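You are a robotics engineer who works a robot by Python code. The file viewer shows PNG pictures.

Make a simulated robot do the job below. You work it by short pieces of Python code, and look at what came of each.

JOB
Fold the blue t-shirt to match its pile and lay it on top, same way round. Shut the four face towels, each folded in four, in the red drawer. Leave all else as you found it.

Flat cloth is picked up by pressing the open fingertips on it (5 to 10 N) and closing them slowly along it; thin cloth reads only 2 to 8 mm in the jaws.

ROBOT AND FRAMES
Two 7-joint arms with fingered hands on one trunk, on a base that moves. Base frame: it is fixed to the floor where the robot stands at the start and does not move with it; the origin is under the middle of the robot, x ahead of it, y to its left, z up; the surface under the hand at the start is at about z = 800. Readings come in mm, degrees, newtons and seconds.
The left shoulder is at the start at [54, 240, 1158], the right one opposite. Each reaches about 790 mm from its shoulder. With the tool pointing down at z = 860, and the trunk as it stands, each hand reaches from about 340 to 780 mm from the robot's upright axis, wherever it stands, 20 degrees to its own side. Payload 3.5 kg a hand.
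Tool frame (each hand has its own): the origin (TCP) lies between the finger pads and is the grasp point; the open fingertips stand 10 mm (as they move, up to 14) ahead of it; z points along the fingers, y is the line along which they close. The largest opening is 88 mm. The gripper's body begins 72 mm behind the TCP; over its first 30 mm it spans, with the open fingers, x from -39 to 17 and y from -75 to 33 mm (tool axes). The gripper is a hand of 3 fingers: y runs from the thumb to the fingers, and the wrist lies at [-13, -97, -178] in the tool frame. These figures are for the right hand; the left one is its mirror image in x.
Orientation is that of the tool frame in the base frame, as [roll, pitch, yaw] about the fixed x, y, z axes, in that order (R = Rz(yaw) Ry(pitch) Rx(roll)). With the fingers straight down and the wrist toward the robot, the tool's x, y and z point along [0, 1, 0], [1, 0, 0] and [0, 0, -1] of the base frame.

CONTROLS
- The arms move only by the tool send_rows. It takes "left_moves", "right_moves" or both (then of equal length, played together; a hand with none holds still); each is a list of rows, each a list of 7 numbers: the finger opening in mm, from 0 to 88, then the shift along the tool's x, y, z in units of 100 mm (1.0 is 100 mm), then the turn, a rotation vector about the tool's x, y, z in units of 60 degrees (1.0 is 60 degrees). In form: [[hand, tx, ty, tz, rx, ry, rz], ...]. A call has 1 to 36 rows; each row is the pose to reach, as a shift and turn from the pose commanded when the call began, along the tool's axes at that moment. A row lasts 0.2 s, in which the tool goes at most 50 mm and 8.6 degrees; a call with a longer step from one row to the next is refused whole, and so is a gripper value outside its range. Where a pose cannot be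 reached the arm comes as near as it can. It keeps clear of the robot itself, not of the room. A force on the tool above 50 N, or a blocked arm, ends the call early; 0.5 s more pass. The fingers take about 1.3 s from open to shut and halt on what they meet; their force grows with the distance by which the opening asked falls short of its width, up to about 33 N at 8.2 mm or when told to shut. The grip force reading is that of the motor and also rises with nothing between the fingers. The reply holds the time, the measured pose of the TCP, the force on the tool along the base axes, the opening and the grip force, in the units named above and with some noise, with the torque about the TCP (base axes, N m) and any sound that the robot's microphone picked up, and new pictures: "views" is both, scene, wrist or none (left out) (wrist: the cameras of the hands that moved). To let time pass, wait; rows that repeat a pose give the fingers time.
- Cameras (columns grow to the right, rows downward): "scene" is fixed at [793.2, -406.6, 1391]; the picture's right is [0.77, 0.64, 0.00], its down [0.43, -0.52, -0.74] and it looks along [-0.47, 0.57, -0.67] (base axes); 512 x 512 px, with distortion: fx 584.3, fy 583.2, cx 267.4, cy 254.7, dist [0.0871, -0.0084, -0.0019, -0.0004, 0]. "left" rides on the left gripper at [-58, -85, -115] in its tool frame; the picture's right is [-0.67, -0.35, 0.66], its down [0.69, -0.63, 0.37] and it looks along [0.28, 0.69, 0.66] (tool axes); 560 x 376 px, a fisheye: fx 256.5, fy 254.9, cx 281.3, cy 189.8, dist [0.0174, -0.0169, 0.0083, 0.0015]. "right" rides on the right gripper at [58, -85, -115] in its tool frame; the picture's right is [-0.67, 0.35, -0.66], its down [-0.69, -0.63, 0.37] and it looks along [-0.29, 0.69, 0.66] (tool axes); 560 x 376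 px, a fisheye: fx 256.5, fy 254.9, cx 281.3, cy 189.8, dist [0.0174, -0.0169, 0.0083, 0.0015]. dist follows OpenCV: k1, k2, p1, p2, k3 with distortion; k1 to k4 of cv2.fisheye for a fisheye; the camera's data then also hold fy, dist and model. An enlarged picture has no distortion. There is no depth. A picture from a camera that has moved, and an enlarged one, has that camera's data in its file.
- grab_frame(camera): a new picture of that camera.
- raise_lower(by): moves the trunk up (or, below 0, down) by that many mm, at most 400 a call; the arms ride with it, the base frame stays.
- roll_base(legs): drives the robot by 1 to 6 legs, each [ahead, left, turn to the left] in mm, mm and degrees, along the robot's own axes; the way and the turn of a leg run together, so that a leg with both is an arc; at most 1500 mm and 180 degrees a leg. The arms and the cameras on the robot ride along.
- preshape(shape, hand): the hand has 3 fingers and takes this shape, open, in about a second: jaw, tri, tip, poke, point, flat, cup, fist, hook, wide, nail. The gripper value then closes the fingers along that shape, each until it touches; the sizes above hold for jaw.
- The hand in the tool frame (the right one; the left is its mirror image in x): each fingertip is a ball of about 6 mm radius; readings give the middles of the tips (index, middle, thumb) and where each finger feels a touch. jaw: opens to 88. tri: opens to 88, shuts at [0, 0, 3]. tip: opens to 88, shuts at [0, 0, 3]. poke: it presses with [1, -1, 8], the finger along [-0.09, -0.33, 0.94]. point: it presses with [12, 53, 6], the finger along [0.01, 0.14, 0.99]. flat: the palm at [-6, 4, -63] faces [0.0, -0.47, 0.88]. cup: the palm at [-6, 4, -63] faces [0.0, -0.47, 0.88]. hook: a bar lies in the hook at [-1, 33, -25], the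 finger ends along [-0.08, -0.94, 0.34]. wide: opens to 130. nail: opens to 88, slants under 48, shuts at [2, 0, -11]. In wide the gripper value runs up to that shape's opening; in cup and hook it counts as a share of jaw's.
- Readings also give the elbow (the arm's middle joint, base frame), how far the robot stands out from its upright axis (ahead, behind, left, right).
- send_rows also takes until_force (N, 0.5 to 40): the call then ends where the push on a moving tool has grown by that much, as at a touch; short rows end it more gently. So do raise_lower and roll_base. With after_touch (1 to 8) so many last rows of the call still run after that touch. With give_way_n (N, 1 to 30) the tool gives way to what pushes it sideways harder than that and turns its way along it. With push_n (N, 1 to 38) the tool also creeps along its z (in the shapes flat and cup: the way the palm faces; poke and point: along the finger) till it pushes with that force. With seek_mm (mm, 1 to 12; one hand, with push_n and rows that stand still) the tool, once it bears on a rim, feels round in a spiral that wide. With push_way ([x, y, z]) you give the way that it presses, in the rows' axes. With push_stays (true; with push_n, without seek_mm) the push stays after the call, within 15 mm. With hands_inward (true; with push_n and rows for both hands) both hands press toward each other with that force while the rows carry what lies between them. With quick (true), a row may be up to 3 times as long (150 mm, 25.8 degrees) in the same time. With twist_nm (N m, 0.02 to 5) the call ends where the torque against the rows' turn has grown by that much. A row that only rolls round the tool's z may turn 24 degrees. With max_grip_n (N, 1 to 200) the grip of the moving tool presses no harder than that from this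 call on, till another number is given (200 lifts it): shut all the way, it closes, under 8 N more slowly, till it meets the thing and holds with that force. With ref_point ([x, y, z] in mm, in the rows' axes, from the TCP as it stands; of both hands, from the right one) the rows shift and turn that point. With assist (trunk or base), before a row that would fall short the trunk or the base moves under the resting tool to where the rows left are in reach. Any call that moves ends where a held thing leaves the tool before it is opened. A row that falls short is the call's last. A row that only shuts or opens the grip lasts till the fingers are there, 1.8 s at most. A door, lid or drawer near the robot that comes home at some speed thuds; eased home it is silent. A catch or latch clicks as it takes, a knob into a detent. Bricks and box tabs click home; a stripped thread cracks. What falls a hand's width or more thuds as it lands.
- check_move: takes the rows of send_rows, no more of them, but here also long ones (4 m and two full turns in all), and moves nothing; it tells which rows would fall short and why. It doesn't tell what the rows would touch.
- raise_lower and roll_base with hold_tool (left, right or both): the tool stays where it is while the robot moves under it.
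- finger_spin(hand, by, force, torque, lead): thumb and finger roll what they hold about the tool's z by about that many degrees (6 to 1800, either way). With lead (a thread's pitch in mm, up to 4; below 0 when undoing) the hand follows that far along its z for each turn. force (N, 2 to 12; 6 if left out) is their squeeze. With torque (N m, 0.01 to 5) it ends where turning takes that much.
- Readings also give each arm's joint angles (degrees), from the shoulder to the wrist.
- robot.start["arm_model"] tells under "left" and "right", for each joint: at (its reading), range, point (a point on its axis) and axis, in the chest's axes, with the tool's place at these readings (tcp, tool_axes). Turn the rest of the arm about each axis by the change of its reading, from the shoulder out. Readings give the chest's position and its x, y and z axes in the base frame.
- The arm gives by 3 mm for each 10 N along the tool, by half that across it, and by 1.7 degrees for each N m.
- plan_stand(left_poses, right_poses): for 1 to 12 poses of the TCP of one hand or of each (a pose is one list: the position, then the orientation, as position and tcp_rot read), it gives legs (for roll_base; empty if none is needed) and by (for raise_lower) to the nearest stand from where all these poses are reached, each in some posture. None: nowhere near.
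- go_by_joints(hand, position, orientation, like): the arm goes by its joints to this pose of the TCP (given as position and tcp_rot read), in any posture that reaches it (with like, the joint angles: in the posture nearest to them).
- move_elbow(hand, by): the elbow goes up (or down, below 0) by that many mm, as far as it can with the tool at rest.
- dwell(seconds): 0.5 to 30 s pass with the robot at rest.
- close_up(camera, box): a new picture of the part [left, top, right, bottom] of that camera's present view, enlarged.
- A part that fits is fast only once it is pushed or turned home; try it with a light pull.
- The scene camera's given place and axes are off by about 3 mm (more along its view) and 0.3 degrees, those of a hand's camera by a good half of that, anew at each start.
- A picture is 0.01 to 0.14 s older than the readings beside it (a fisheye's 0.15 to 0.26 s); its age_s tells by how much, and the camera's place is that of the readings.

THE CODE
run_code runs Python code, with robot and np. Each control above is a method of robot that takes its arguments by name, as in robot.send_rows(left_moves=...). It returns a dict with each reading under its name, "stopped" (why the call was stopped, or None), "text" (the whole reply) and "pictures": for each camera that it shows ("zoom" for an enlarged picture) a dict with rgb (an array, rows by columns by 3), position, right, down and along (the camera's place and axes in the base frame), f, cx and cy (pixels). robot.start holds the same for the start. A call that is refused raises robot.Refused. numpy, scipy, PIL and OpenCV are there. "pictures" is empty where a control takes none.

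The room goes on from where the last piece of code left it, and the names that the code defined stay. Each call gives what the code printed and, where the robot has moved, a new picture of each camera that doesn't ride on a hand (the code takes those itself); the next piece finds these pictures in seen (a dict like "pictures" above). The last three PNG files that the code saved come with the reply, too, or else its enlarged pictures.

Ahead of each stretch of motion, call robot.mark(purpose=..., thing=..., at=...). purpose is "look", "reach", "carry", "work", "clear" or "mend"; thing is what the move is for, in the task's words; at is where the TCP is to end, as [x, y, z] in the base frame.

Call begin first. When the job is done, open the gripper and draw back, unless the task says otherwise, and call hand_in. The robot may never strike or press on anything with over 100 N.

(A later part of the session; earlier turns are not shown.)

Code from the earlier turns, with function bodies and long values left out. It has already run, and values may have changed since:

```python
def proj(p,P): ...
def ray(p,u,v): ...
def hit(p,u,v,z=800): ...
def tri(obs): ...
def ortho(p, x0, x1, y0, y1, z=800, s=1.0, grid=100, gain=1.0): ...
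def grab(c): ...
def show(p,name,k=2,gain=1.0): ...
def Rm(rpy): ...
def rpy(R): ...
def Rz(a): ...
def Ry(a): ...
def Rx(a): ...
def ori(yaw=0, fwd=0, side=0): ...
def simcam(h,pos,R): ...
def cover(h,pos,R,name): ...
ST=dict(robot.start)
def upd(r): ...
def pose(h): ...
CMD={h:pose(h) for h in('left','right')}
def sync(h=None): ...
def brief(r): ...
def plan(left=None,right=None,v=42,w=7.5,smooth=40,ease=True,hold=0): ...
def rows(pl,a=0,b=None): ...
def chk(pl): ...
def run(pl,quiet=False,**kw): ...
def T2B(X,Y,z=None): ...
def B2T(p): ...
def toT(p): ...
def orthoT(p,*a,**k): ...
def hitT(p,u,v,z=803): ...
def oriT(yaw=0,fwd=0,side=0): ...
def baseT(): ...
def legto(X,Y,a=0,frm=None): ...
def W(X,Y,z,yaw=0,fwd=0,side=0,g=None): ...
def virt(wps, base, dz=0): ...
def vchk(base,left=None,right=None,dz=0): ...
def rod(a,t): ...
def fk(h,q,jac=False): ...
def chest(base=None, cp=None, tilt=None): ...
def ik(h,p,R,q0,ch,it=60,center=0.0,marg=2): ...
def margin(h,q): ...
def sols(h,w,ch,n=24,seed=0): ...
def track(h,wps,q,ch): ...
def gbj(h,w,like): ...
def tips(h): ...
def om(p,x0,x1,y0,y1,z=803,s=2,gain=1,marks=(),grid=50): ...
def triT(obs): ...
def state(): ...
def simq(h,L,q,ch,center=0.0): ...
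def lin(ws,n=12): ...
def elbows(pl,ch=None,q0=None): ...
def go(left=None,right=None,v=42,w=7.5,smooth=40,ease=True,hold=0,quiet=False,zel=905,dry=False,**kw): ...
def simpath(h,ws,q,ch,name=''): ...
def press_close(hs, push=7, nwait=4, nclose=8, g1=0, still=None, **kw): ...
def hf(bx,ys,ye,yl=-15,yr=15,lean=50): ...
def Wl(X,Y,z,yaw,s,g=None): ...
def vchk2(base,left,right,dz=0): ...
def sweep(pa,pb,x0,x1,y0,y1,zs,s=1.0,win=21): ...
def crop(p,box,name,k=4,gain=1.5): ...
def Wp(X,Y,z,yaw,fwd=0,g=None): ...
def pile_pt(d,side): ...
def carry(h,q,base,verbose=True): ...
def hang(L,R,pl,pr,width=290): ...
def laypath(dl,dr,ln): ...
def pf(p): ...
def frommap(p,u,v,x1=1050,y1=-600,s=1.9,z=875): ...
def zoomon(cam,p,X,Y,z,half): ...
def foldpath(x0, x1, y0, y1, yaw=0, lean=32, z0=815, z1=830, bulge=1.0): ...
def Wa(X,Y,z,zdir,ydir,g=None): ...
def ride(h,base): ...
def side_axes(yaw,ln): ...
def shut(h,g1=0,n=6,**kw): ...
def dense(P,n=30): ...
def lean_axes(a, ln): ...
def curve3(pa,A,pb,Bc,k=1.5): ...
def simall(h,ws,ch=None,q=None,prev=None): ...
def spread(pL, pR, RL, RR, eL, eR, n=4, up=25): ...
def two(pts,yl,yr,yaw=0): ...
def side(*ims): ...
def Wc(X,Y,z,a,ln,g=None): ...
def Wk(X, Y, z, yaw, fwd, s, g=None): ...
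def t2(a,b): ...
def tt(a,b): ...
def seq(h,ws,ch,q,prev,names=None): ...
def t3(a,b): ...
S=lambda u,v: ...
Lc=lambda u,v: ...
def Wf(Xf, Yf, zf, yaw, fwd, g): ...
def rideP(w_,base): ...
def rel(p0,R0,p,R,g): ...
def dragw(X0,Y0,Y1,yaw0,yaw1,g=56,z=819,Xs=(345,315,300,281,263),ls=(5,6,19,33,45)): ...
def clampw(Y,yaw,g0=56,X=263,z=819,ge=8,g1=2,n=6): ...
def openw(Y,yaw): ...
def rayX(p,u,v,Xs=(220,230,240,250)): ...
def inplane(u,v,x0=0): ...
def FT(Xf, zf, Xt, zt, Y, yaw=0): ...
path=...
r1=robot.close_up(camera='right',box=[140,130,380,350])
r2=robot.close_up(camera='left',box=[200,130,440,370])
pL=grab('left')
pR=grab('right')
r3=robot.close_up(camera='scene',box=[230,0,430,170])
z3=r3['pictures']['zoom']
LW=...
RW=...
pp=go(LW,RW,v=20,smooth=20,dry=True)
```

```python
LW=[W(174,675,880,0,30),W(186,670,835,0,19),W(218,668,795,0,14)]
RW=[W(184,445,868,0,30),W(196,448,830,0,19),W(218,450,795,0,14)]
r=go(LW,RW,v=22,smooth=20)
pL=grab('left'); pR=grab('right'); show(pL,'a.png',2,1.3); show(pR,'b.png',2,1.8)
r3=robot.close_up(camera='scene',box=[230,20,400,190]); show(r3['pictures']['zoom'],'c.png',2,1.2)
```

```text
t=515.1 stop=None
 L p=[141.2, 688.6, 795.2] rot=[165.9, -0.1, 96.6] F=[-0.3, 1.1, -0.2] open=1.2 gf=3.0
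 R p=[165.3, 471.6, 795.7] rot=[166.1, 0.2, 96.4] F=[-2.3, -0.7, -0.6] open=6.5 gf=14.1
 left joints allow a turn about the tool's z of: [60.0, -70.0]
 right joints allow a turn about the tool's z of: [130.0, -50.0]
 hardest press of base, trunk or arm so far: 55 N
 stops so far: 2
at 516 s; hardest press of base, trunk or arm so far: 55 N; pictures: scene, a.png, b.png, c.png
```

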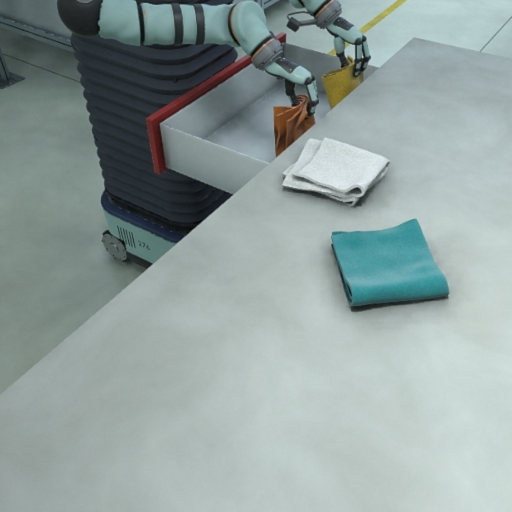

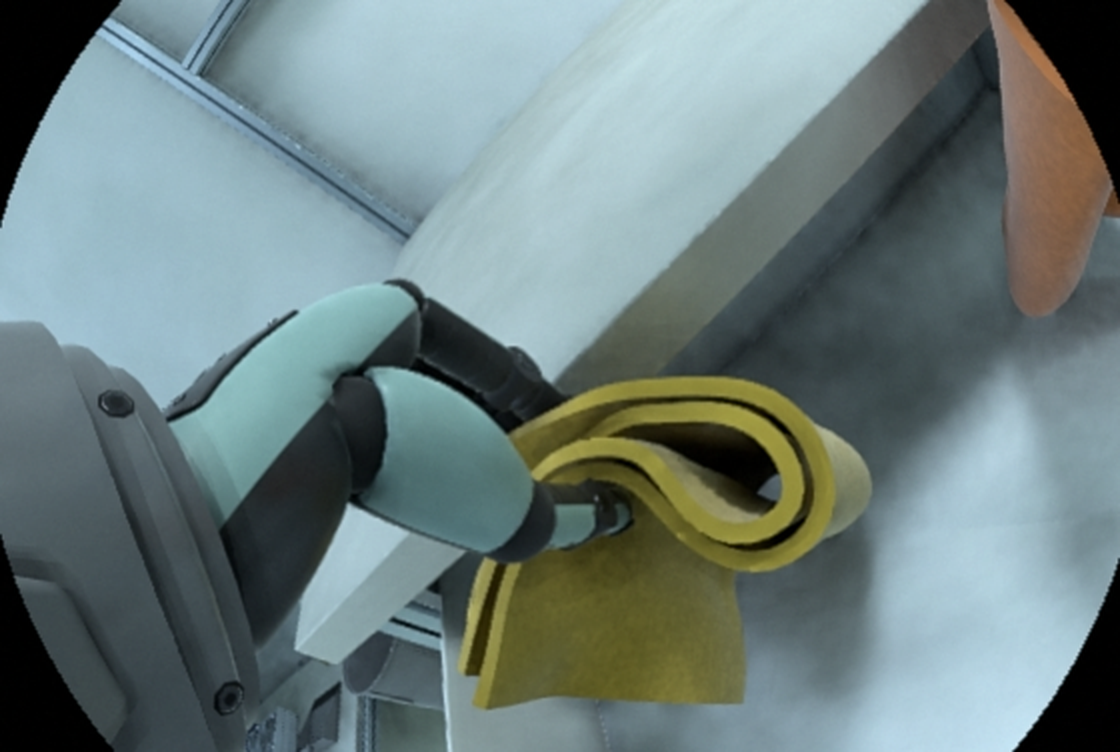

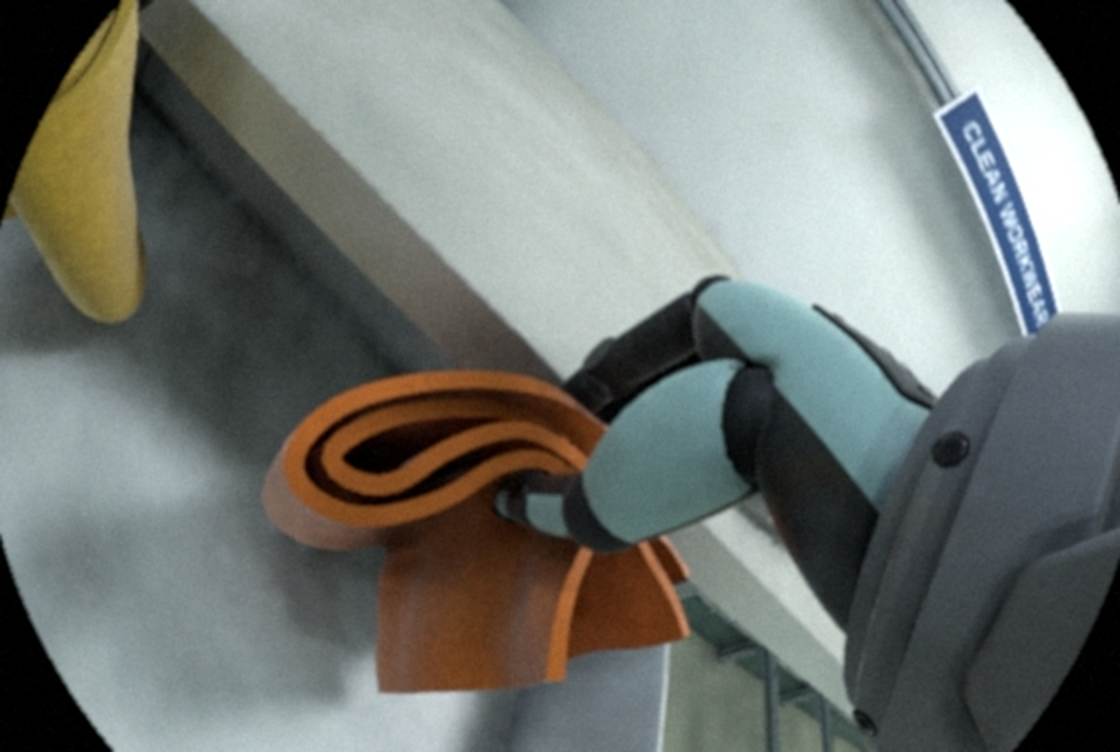

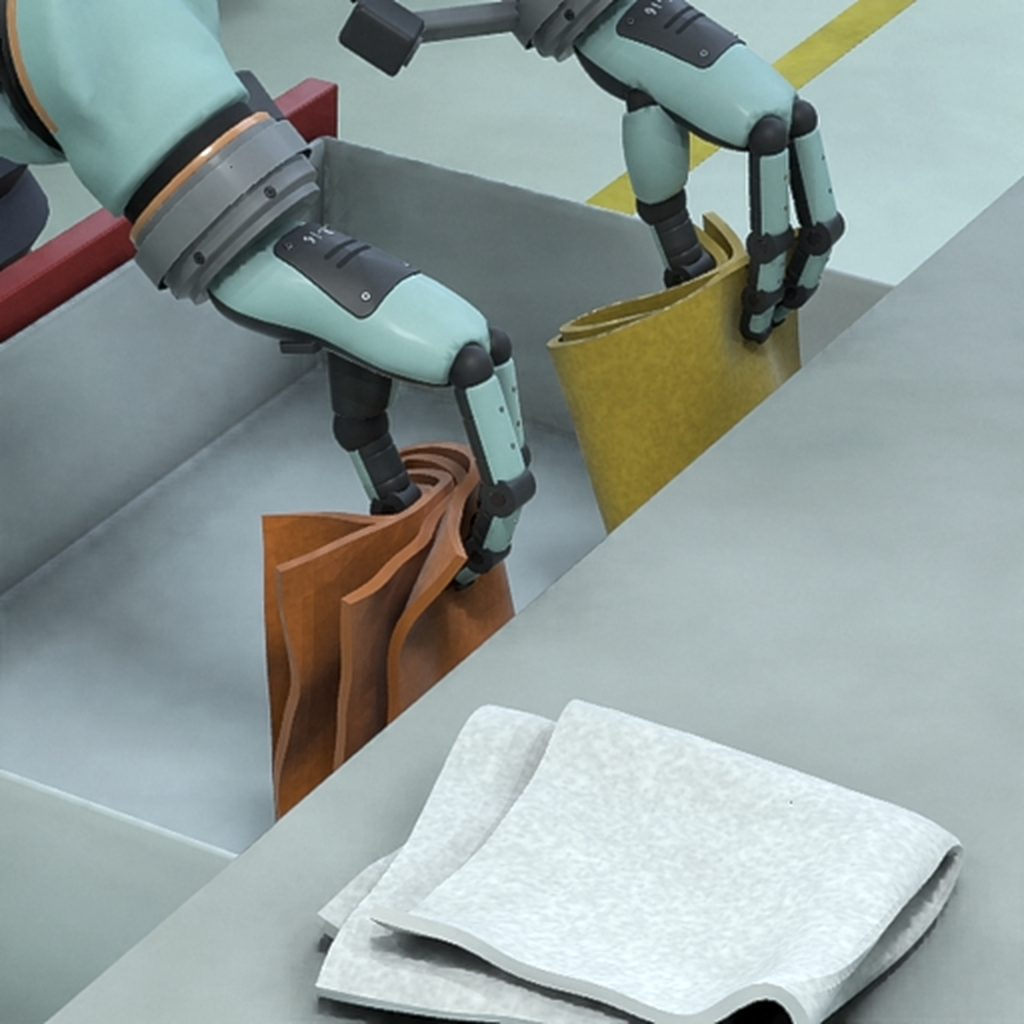

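```python
z3=r3['pictures']['zoom']
print('orange L1 top corner',triT([(pR,563/2,682/2),(z3,263/2,517/2)]))
print('orange L2 top corner',triT([(pR,688/2,635/2),(z3,280/2,568/2)]))
print('orange L3 top corner',triT([(pR,688/2,577/2),(z3,342/2,600/2)]))
for z in(660,675,690):
    print(z,'orange lower fold end',hitT(pR,380/2,690/2,z),'inner',hitT(pR,385/2,548/2,z),'spine',hitT(pR,265/2,500/2,z),hitT(pR,330/2,548/2,z),'| yellow lower fold end',hitT(pL,743/2,702/2,z),'inner',hitT(pL,737/2,575/2,z),'spine',hitT(pL,868/2,490/2,z))
for z in(800,810): print('yellow L1 top corner',hitT(pL,485/2,707/2,z),'spine top',hitT(pL,800/2,555/2,z),'orange spine top',hitT(pR,295/2,490/2,z))
print('orange spine bottom',triT([(pR,290/2,535/2),(pL,1037/2,315/2)]),'yellow spine bottom',triT([(pL,860/2,515/2),(pR,110/2,322/2)]))
```

```text
orange L1 top corner (array([155.8, 430.7, 803.2]), [1.0, 1.0])
orange L2 top corner (array([186.5, 392.5, 811. ]), [0.7, 0.7])
orange L3 top corner (array([211.8, 389.7, 808.4]), [0.3, 0.3])
660 orange lower fold end [180.8 408.7 660. ] inner [248.9 438.8 660. ] spine [225.4 502.1 660. ] [228.4 463.3 660. ] | yellow lower fold end [176.7 711.4 660. ] inner [237.7 686.7 660. ] spine [227.9 609.1 660. ]
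675 orange lower fold end [175.9 415.3 675. ] inner [239.5 443.4 675. ] spine [217.5 502.5 675. ] [220.4 466.2 675. ] | yellow lower fold end [172.1 704.6 675. ] inner [229.1 681.6 675. ] spine [220.  609.1 675. ]
690 orange lower fold end [171.1 421.9 690. ] inner [230.1 448.  690. ] spine [209.7 502.9 690. ] [212.3 469.2 690. ] | yellow lower fold end [167.5 697.8 690. ] inner [220.5 676.4 690. ] spine [212.  609.1 690. ]
yellow L1 top corner [163.7 718.7 800. ] spine top [152.3 626.1 800. ] orange spine top [158.2 502.7 800. ]
yellow L1 top corner [157.2 706.1 810. ] spine top [147.1 624.2 810. ] orange spine top [152.3 503.3 810. ]
orange spine bottom (array([228.8, 481.5, 648.4]), [2.9, 2.9]) yellow spine bottom (array([225.7, 619. , 660.1]), [4.7, 4.7])
at 516 s; hardest press of base, trunk or arm so far: 55 N; pictures: none, as the robot has not moved
```

```python
robot.mark(purpose='carry',thing='yellow and orange face towels (lay on the drawer floor)',at=T2B(98,452,681).tolist())
lay=[(222,0,793,20,14),(190,2,776,28,15),(150,4,748,25,15),(118,4,713,15,13),(98,4,681,7,11)]
LW=[W(X,670-dy,z,-yw,ln) for X,dy,z,yw,ln in lay]; RW=[W(X,448+dy,z,yw,ln) for X,dy,z,yw,ln in lay]
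pp=go(LW,RW,v=20,smooth=15,dry=True)
r=go(LW,RW,v=20,smooth=15)
pL=grab('left'); pR=grab('right'); show(pL,'a.png',2,1.2); show(pR,'b.png',2,1.6)
r3=robot.close_up(camera='scene',box=[200,20,370,190]); show(r3['pictures']['zoom'],'c.png',2,1.2)
```

```text
every row is in reach 13 rows
  left {'zmin': None, 'last': array([-147.,  947.,  905.]), 'err': 0, 'marg': 40, 'wrist': 837, 'q': array([ 33.,  17., -66.,  85.,   4., -74.,  97.])}
  right {'zmin': None, 'last': array([-231.,  242.,  931.]), 'err': 0, 'marg': 42, 'wrist': 837, 'q': array([ 15.,  42., -45., 100.,   6., -50.,  75.])}
t=520.1 stop=None
 L p=[22.0, 672.8, 680.9] rot=[169.1, 0.1, 89.4] F=[-1.5, 0.5, -1.6] open=0.0 gf=0.9
 R p=[46.7, 460.7, 681.0] rot=[169.0, -0.2, 103.9] F=[-1.5, 0.2, -0.6] open=6.0 gf=14.0
 left joints allow a turn about the tool's z of: [180.0, -40.0]
 right joints allow a turn about the tool's z of: [80.0, -300.0]
 hardest press of base, trunk or arm so far: 55 N
 stops so far: 2
at 520 s; hardest press of base, trunk or arm so far: 55 N; pictures: scene, a.png, b.png, c.png
```

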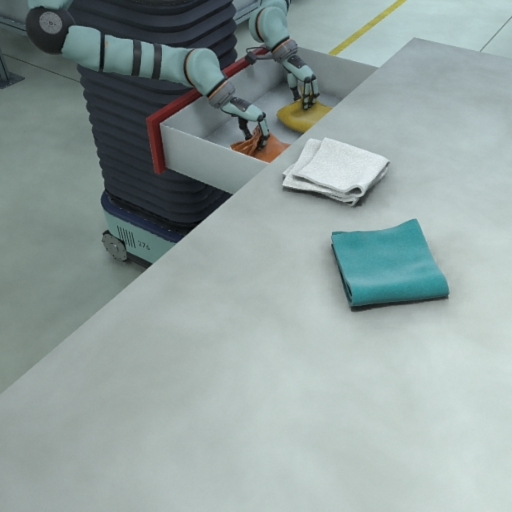

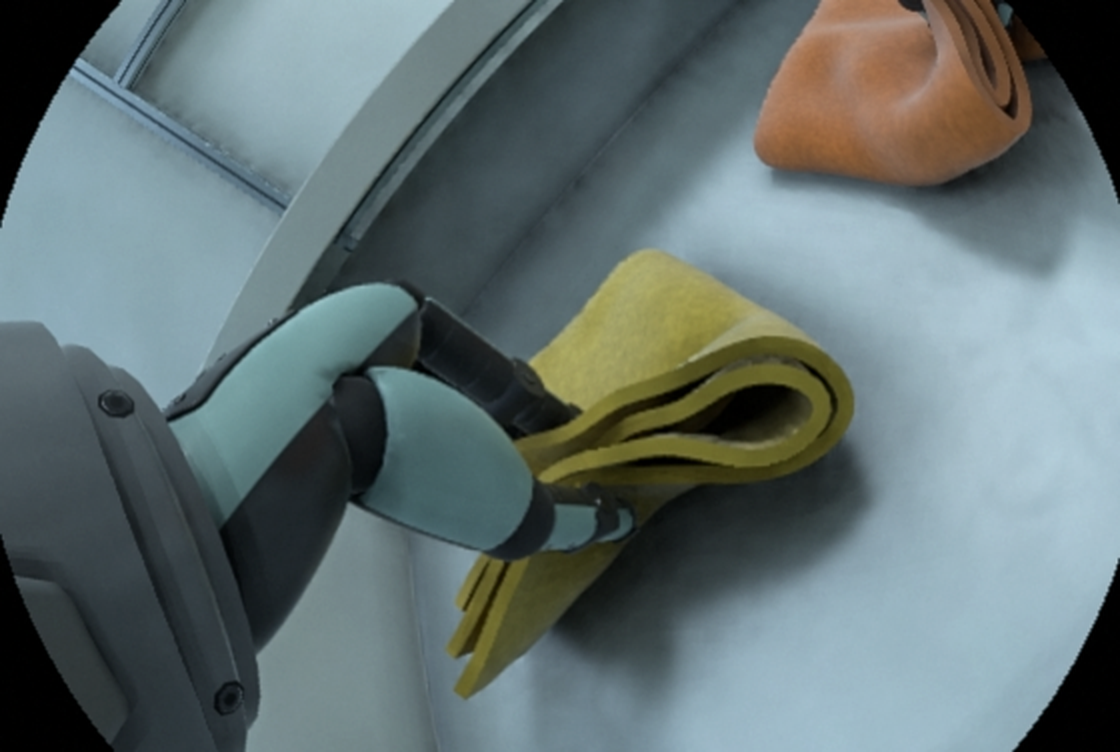

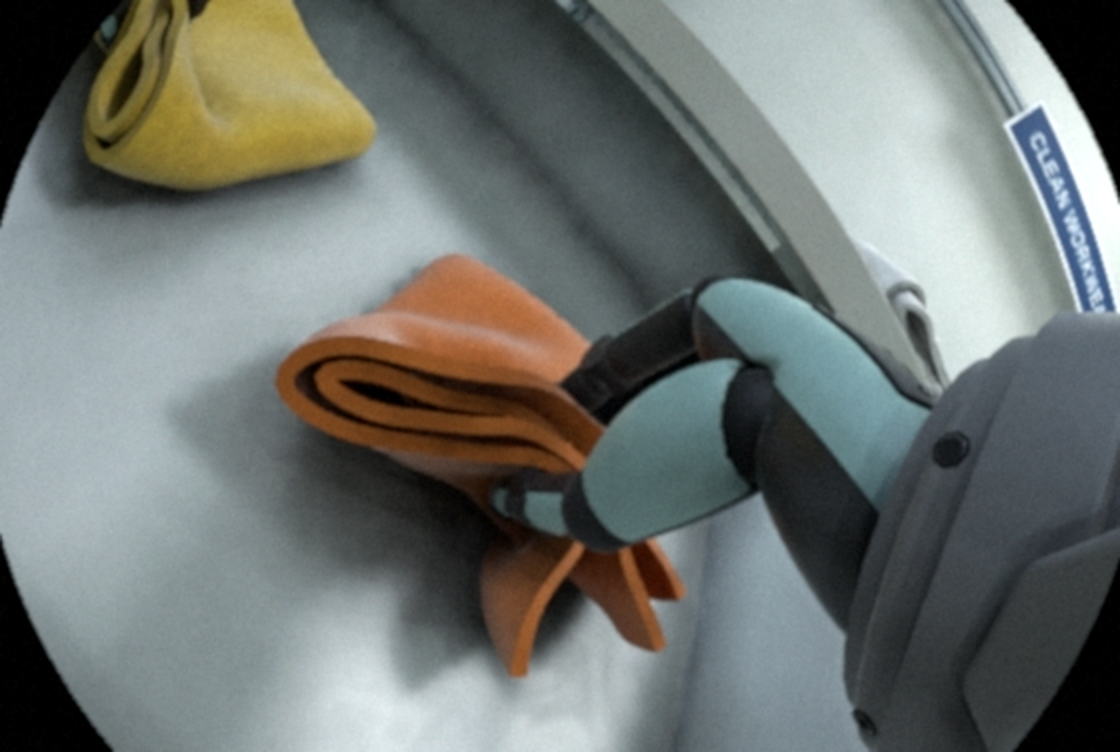

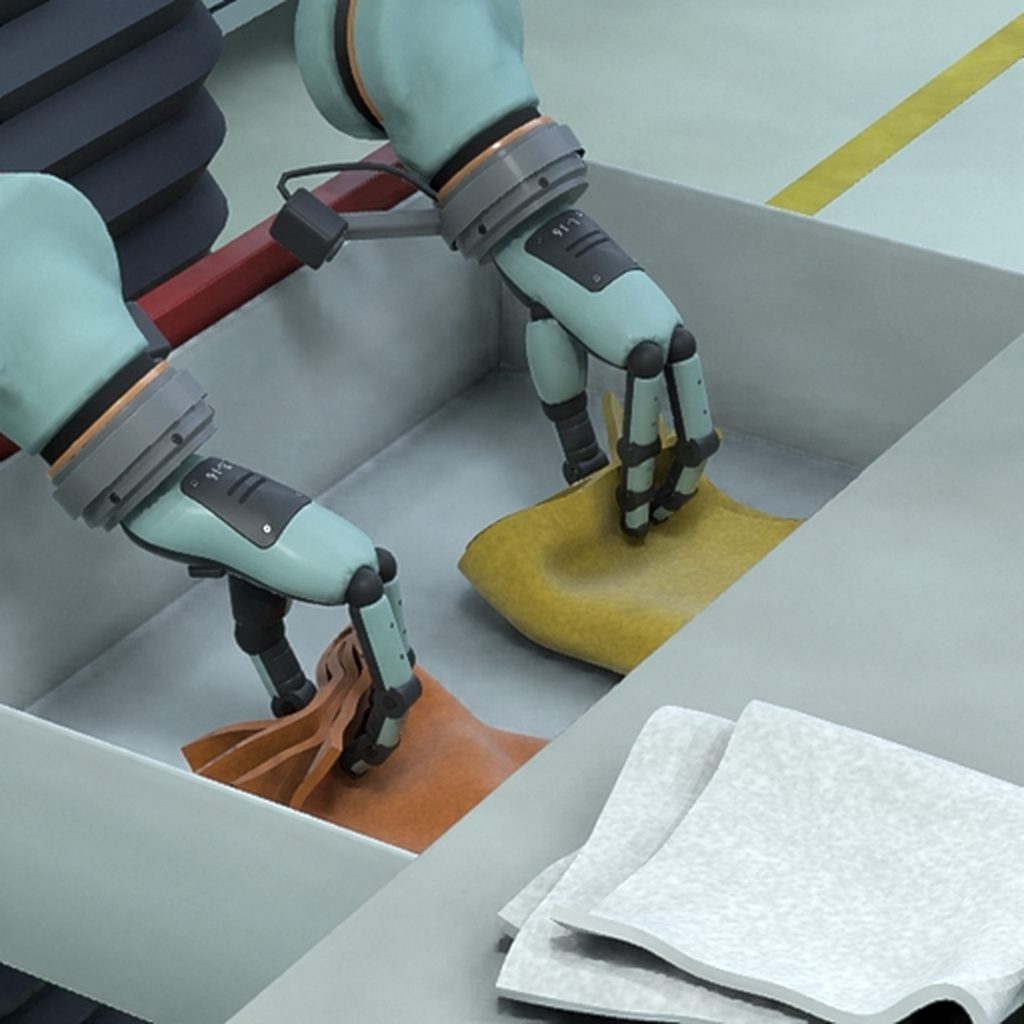

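```python
r1=robot.close_up(camera='right',box=[200,220,370,370]); show(r1['pictures']['zoom'],'a.png',2,1.9)
r2=robot.close_up(camera='left',box=[360,0,560,150]); show(r2['pictures']['zoom'],'b.png',2,1.4)
z3=r3['pictures']['zoom']
print('L1 corner',triT([(pR,518/2,674/2),(z3,183/2,749/2)]))
for z in (655,665): print([hitT(pR,u/2,v/2,z).tolist() for u,v in((485,600),(483,570),(500,545),(520,540),(480,500))])
print(ST['left_fingertips'])
```

```text
L1 corner (array([ 43.1, 427. , 675.8]), [1.4, 1.4])
[[69.0, 435.7, 655.0], [76.9, 441.2, 655.0], [89.1, 440.4, 655.0], [96.9, 434.9, 655.0], [96.8, 454.7, 655.0]]
[[62.3, 440.6, 665.0], [69.5, 445.7, 665.0], [80.7, 445.0, 665.0], [87.9, 439.9, 665.0], [87.8, 458.1, 665.0]]
[[-4.9, 6.4, 3.4], [10.1, 5.8, 3.8], [-0.5, -15.1, 3.8]]
at 520 s; hardest press of base, trunk or arm so far: 55 N; pictures: a.png, b.png
```

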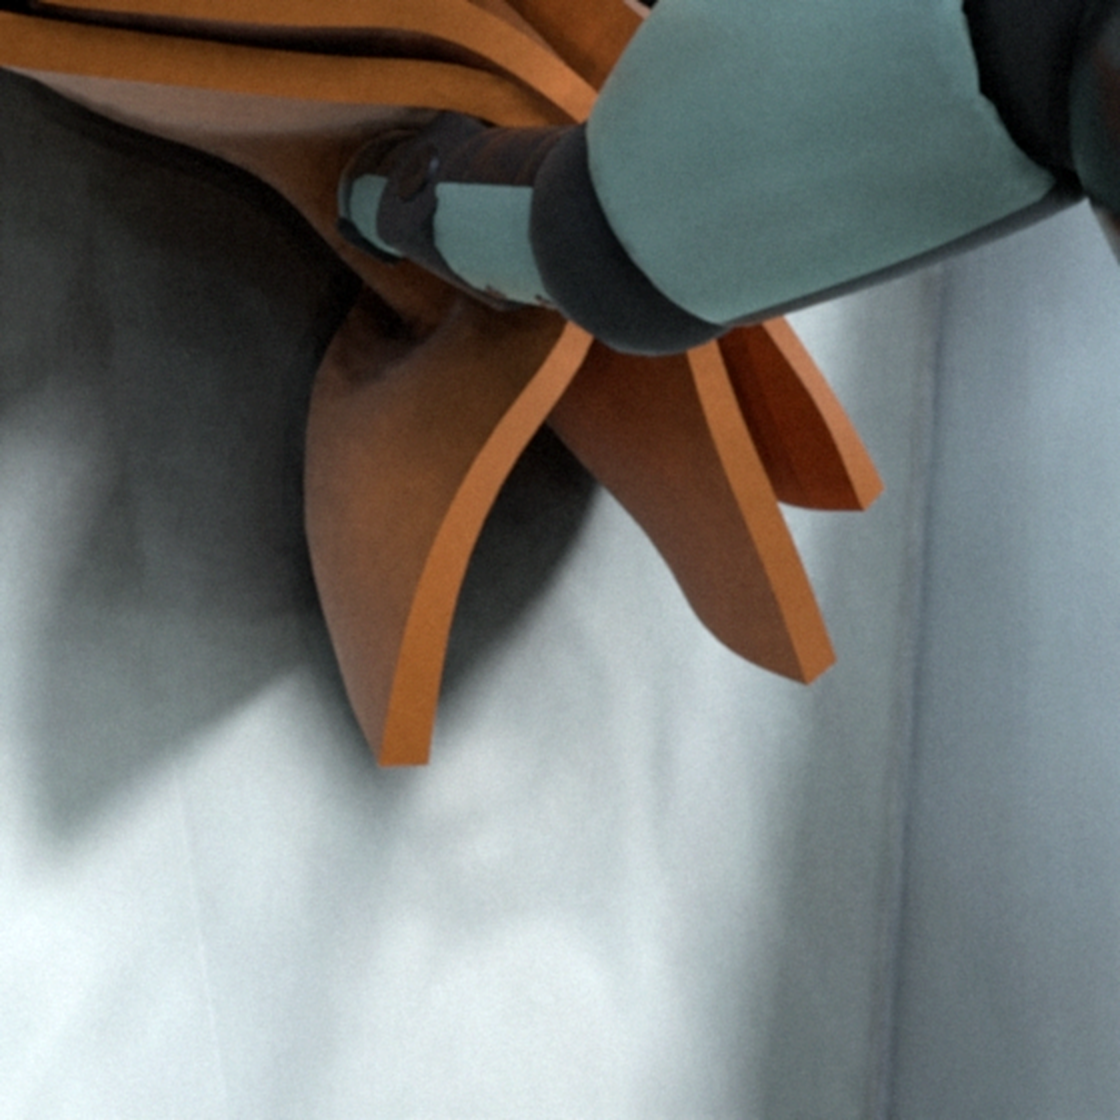

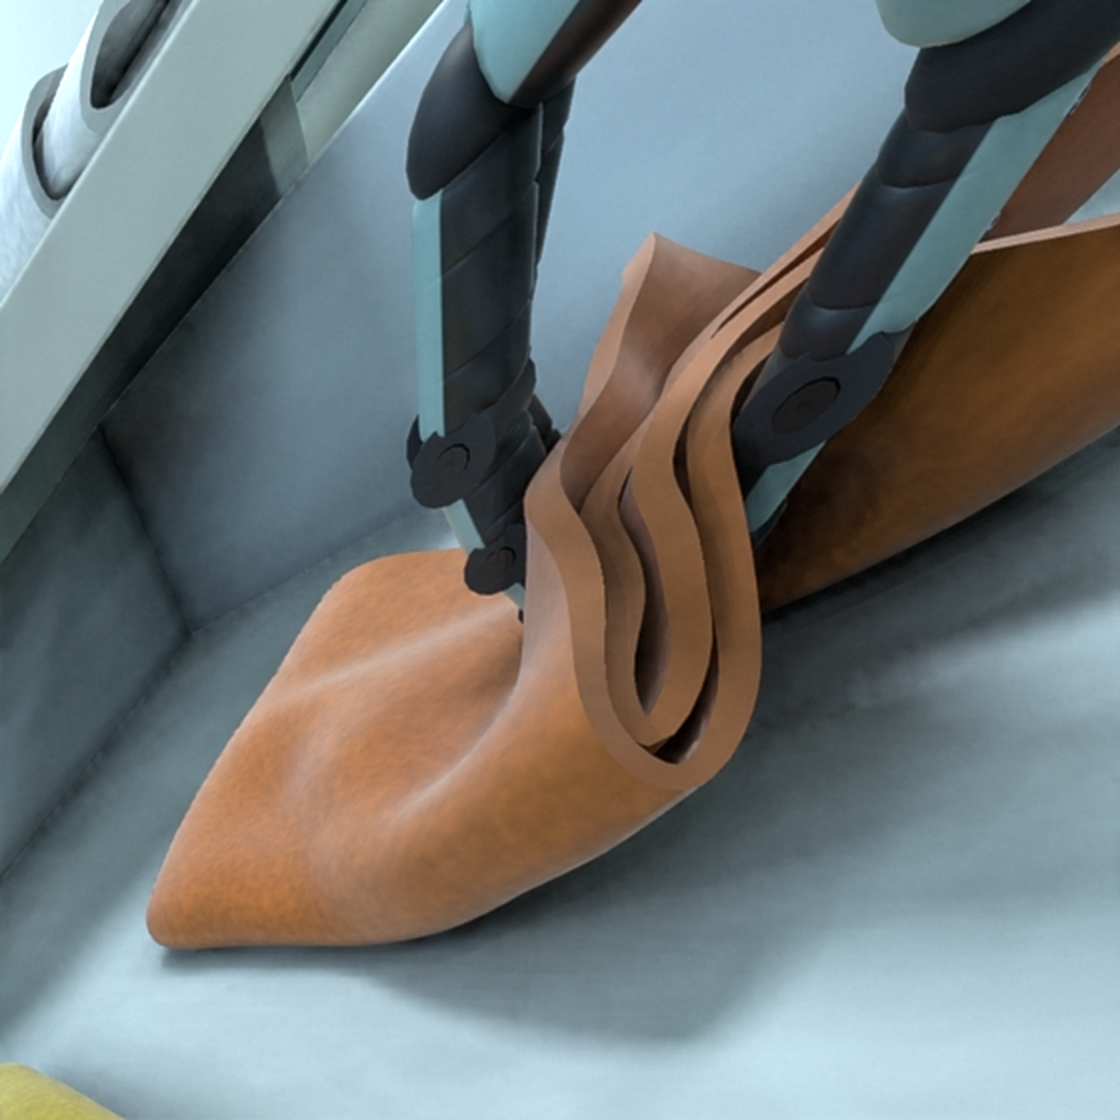

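```python
robot.mark(purpose='clear',thing='yellow and orange face towels',at=T2B(95,440,800).tolist())
relp=[(96,680,12,11),(92,680,24,11),(86,682,36,10),(80,686,48,9),(76,695,58,8),(75,715,62,8),(80,750,62,8),(88,785,62,8),(95,805,62,8)]
pp={'left':[W(X,666+(4 if z<740 else 10),z,-7,ln,g=g) for X,z,g,ln in relp],'right':[W(X,452-(2 if z<740 else 8),z,7,ln,g=g) for X,z,g,ln in relp]}
print(chk(pp),elbows(pp)); r=run(pp)
pL=grab('left'); pR=grab('right'); show(pL,'a.png',2,1.1); show(pR,'b.png',2,1.5)
r3=robot.close_up(camera='scene',box=[200,20,370,190]); show(r3['pictures']['zoom'],'c.png',2,1.2)
```

```text
every row is in reach {'left': {'zmin': None, 'last': array([-140.,  960.,  912.]), 'err': 0, 'marg': 35, 'wrist': 836, 'q': array([  34.,   19.,  -53.,  109.,   25., -100.,   89.])}, 'right': {'zmin': None, 'last': array([-211.,  199.,  980.]), 'err': 0, 'marg': 22, 'wrist': 836, 'q': array([ 19.,  53., -38., 122.,  33., -73.,  76.])}}
t=522.4 stop=None
 L p=[18.4, 682.7, 805.3] rot=[171.8, 0.0, 89.4] F=[1.1, 0.5, 0.1] open=60.0 gf=0.0
 R p=[44.0, 451.5, 805.5] rot=[171.9, 0.0, 103.4] F=[-2.5, -0.7, -0.5] open=60.2 gf=0.1
 left joints allow a turn about the tool's z of: [310.0, -40.0]
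 right joints allow a turn about the tool's z of: [90.0, -50.0]
 hardest press of base, trunk or arm so far: 55 N
 stops so far: 2
at 522 s; hardest press of base, trunk or arm so far: 55 N; pictures: scene, a.png, b.png, c.png
```

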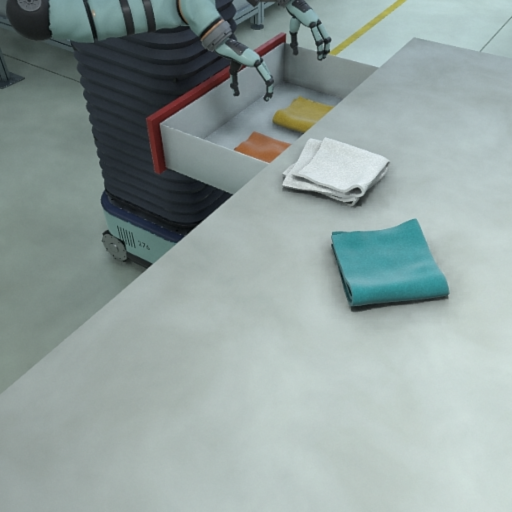

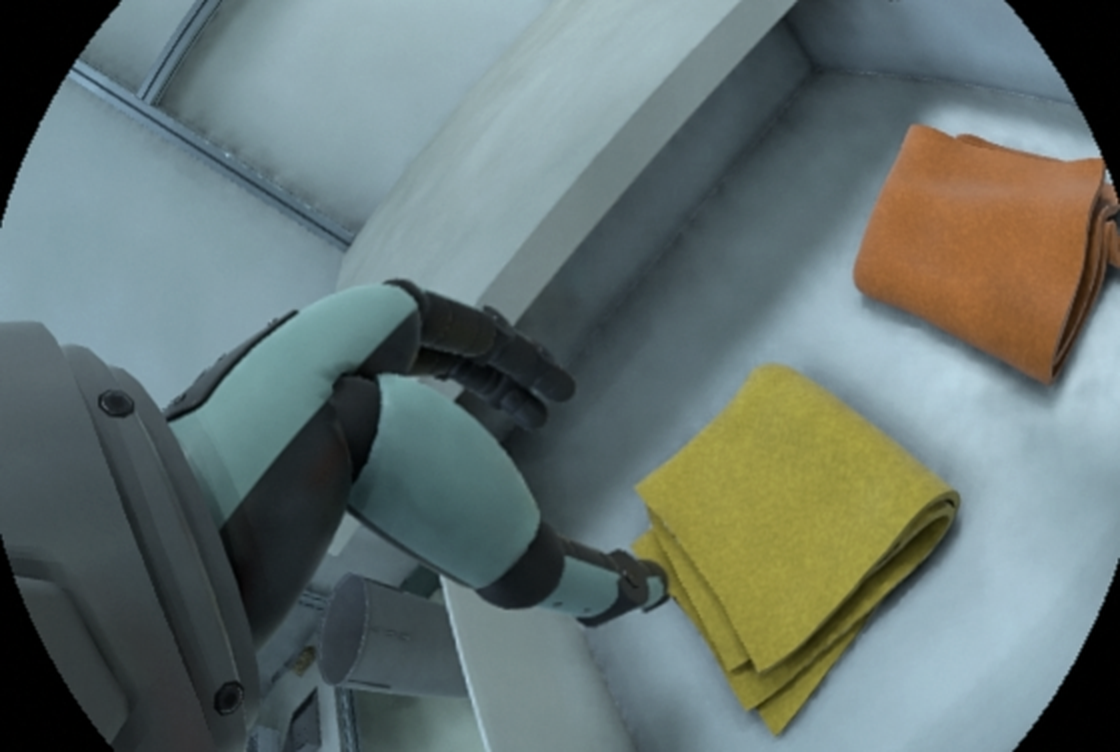

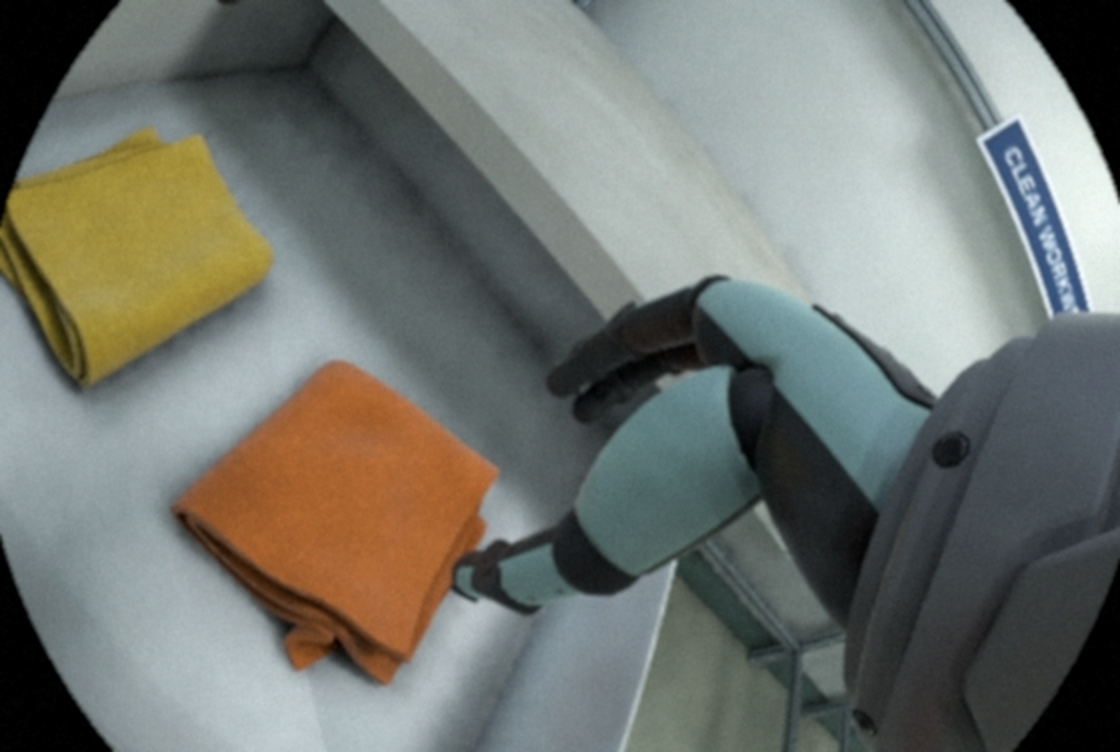

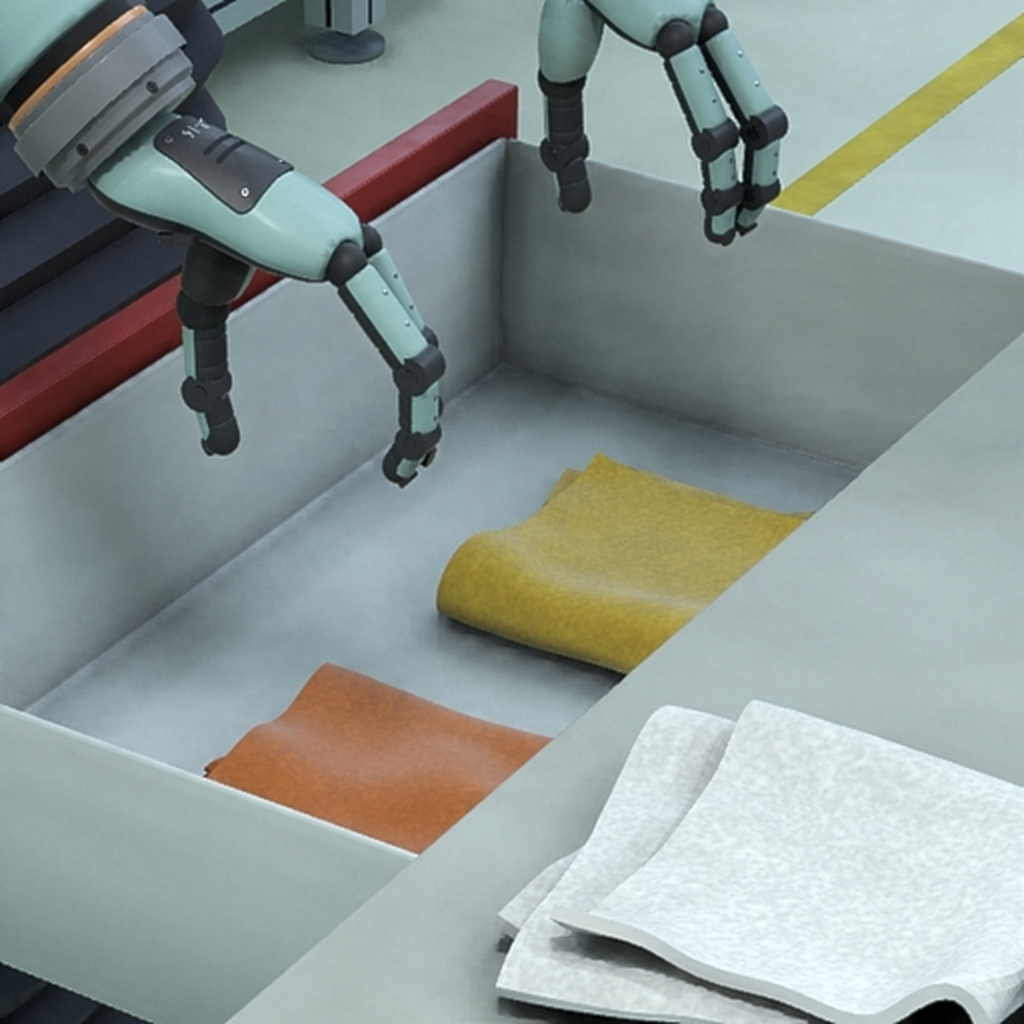

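```python
r1=robot.close_up(camera='right',box=[70,170,270,370]); zr=r1['pictures']['zoom']; show(zr,'a.png',2,1.6)
r1=robot.close_up(camera='right',box=[110,270,220,360]); zr2=r1['pictures']['zoom']; show(zr2,'b.png',2,1.8)
side(om(pL,-20,280,580,820,z=662,s=2.2,gain=1.2),om(pR,-20,280,320,580,z=662,s=2.2,gain=1.6)).save('c.png')
```

```text
at 522 s; hardest press of base, trunk or arm so far: 55 N; pictures: a.png, b.png, c.png
```

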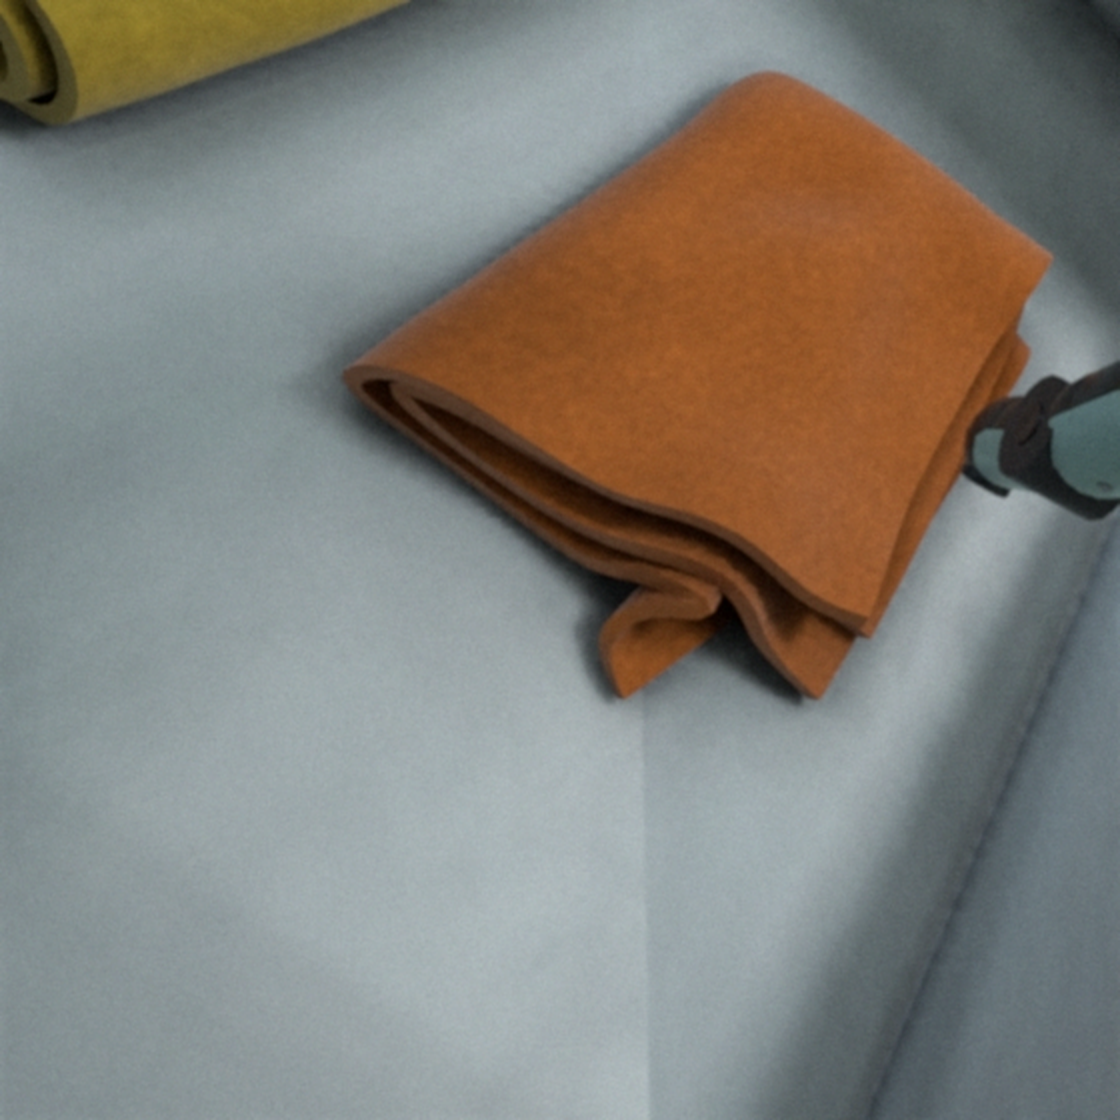

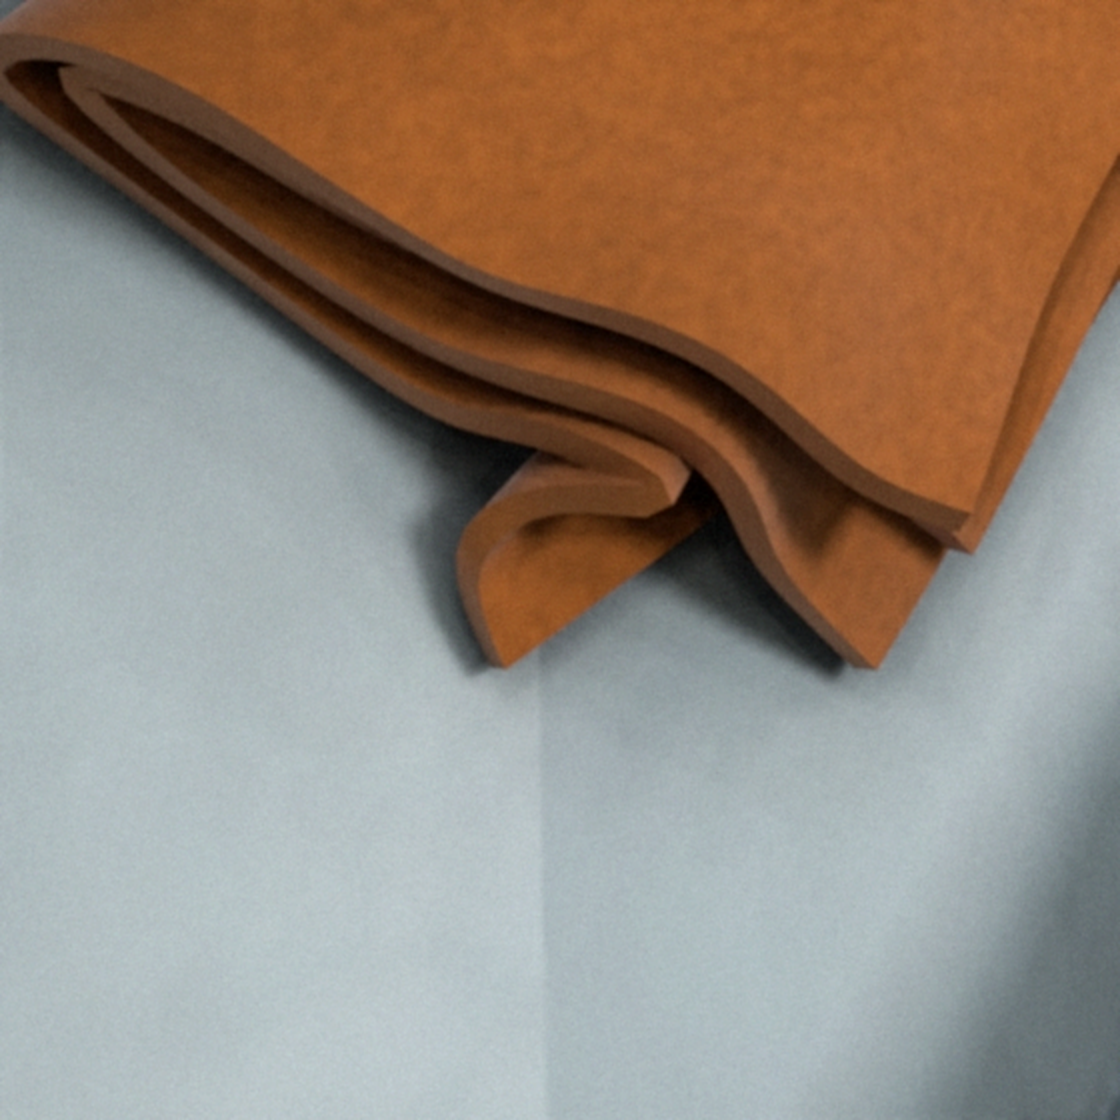

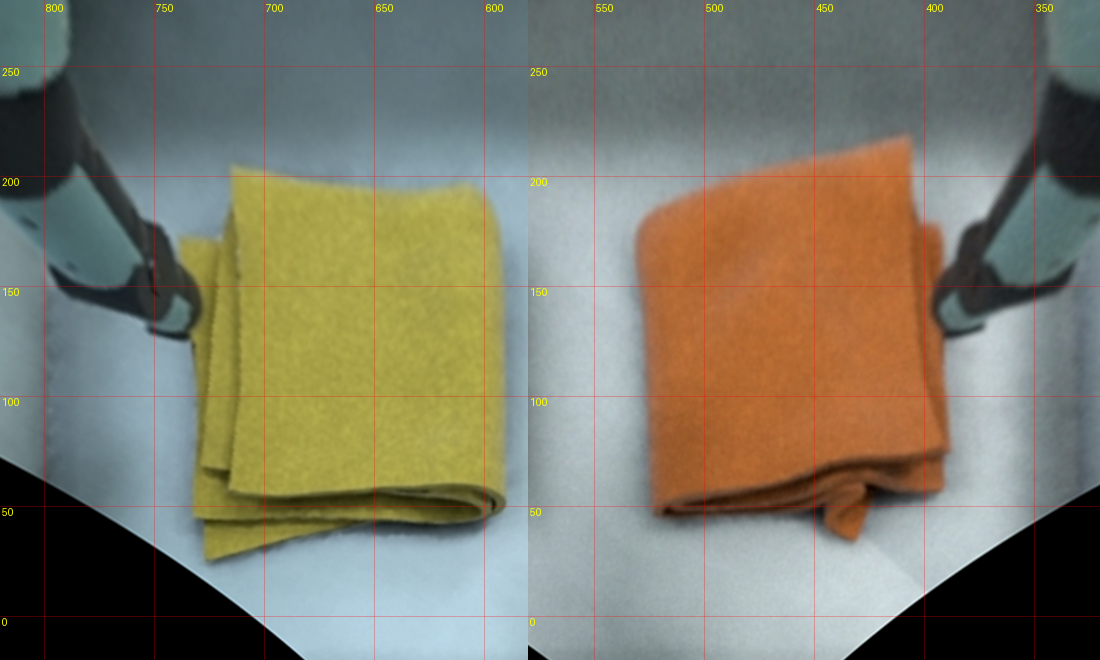

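```python
def FT3(F,Tm,s=0):
    F=T2B(*F); Tm=T2B(*Tm); y=(F-Tm); d=np.linalg.norm(y); y/=d
    z=np.array([0,0,-1.])-y*(-y[2]); z/=np.linalg.norm(z); x=np.cross(y,z)
    R=np.stack([x,y,z],1)@Ry(s); g=float(np.clip(d-13,2,88))
    return (Tm+R@np.array([0,d/2,-2.]),R,g)
def parts(w_,h='right'):
    m=1 if h=='right' else -1
    return {n:np.round(B2T(w_[0]+w_[1]@(np.array(v)*[m,1,1]))).tolist() for n,v in(('tcp',(0,0,0)),('cam',(58,-85,-115)),('wrist',(-13,-97,-178)),('body',(0,-75,-72)))}
for uv in((505,665),(460,560),(540,520),(715,517),(680,490),(865,668),(965,530)):
    print(uv,[hitT(zr2,uv[0]/2,uv[1]/2,z).tolist() for z in(654,666)])
for s in (0,-12):
    ws=[FT3((68,482,720),(48,433,707),s),FT3((68,482,672),(48,433,659),s),FT3((68,482,672),(47,390,659),s)]
    print(s,[parts(w_) for w_ in ws],[w_[2] for w_ in ws])
    seq('right',ws,chest(),ST['right_joint angles'],(CMD['right'][0],CMD['right'][1],None))
```

```text
(505, 665) [[36.0, 428.4, 654.0], [33.7, 431.3, 666.0]]
(460, 560) [[40.7, 441.0, 654.0], [38.2, 443.3, 666.0]]
(540, 520) [[48.5, 436.6, 654.0], [45.6, 439.1, 666.0]]
(715, 517) [[60.5, 418.5, 654.0], [57.0, 421.9, 666.0]]
(680, 490) [[60.2, 424.7, 654.0], [56.8, 427.7, 666.0]]
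(865, 668) [[58.7, 388.5, 654.0], [55.4, 393.2, 666.0]]
(965, 530) [[79.0, 386.6, 654.0], [74.7, 391.5, 666.0]]
0 [{'tcp': [58.0, 457.0, 715.0], 'cam': [-37.0, 377.0, 807.0], 'wrist': [18.0, 326.0, 865.0], 'body': [24.0, 374.0, 767.0]}, {'tcp': [58.0, 457.0, 667.0], 'cam': [-37.0, 377.0, 759.0], 'wrist': [18.0, 326.0, 817.0], 'body': [24.0, 374.0, 719.0]}, {'tcp': [57.0, 436.0, 667.0], 'cam': [-21.0, 351.0, 770.0], 'wrist': [43.0, 315.0, 831.0], 'body': [39.0, 354.0, 729.0]}] [41.49770637375482, 41.49770637375482, 82.25754563287889]
[ 58. 457. 715.] err 0 marg 24 elbow [ -84.  208. 1107.] zmin 989.0 q [  66.   63. -113.   94.   41.   20.   12.]
[ 58. 457. 667.] err 0 marg 34 elbow [ -81.  227. 1068.] zmin 1068.0 q [  60.   56. -113.   84.   39.   25.   10.]
[ 57. 436. 667.] err 0 marg 21 elbow [ -51.  248. 1093.] zmin 1072.0 q [  70.   53. -126.   80.   30.   30.   17.]
-12 [{'tcp': [57.0, 457.0, 715.0], 'cam': [-57.0, 389.0, 793.0], 'wrist': [-17.0, 340.0, 864.0], 'body': [10.0, 380.0, 766.0]}, {'tcp': [57.0, 457.0, 667.0], 'cam': [-57.0, 389.0, 745.0], 'wrist': [-17.0, 340.0, 816.0], 'body': [10.0, 380.0, 718.0]}, {'tcp': [57.0, 436.0, 667.0], 'cam': [-43.0, 358.0, 755.0], 'wrist': [7.0, 324.0, 829.0], 'body': [24.0, 357.0, 727.0]}] [41.49770637375482, 41.49770637375482, 82.25754563287889]
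[ 57. 457. 715.] err 0 marg 23 elbow [-158.  176. 1053.] zmin 986.0 q [ 39.  66. -79. 102.  22.   0.  19.]
[ 57. 457. 667.] err 0 marg 44 elbow [-158.  195. 1019.] zmin 1019.0 q [ 36.  59. -79.  91.  19.   5.  16.]
[ 57. 436. 667.] err 0 marg 49 elbow [-114.  201. 1060.] zmin 1024.0 q [ 51.  61. -98.  89.  16.  11.  19.]
at 522 s; hardest press of base, trunk or arm so far: 55 N; pictures: none, as the robot has not moved
```

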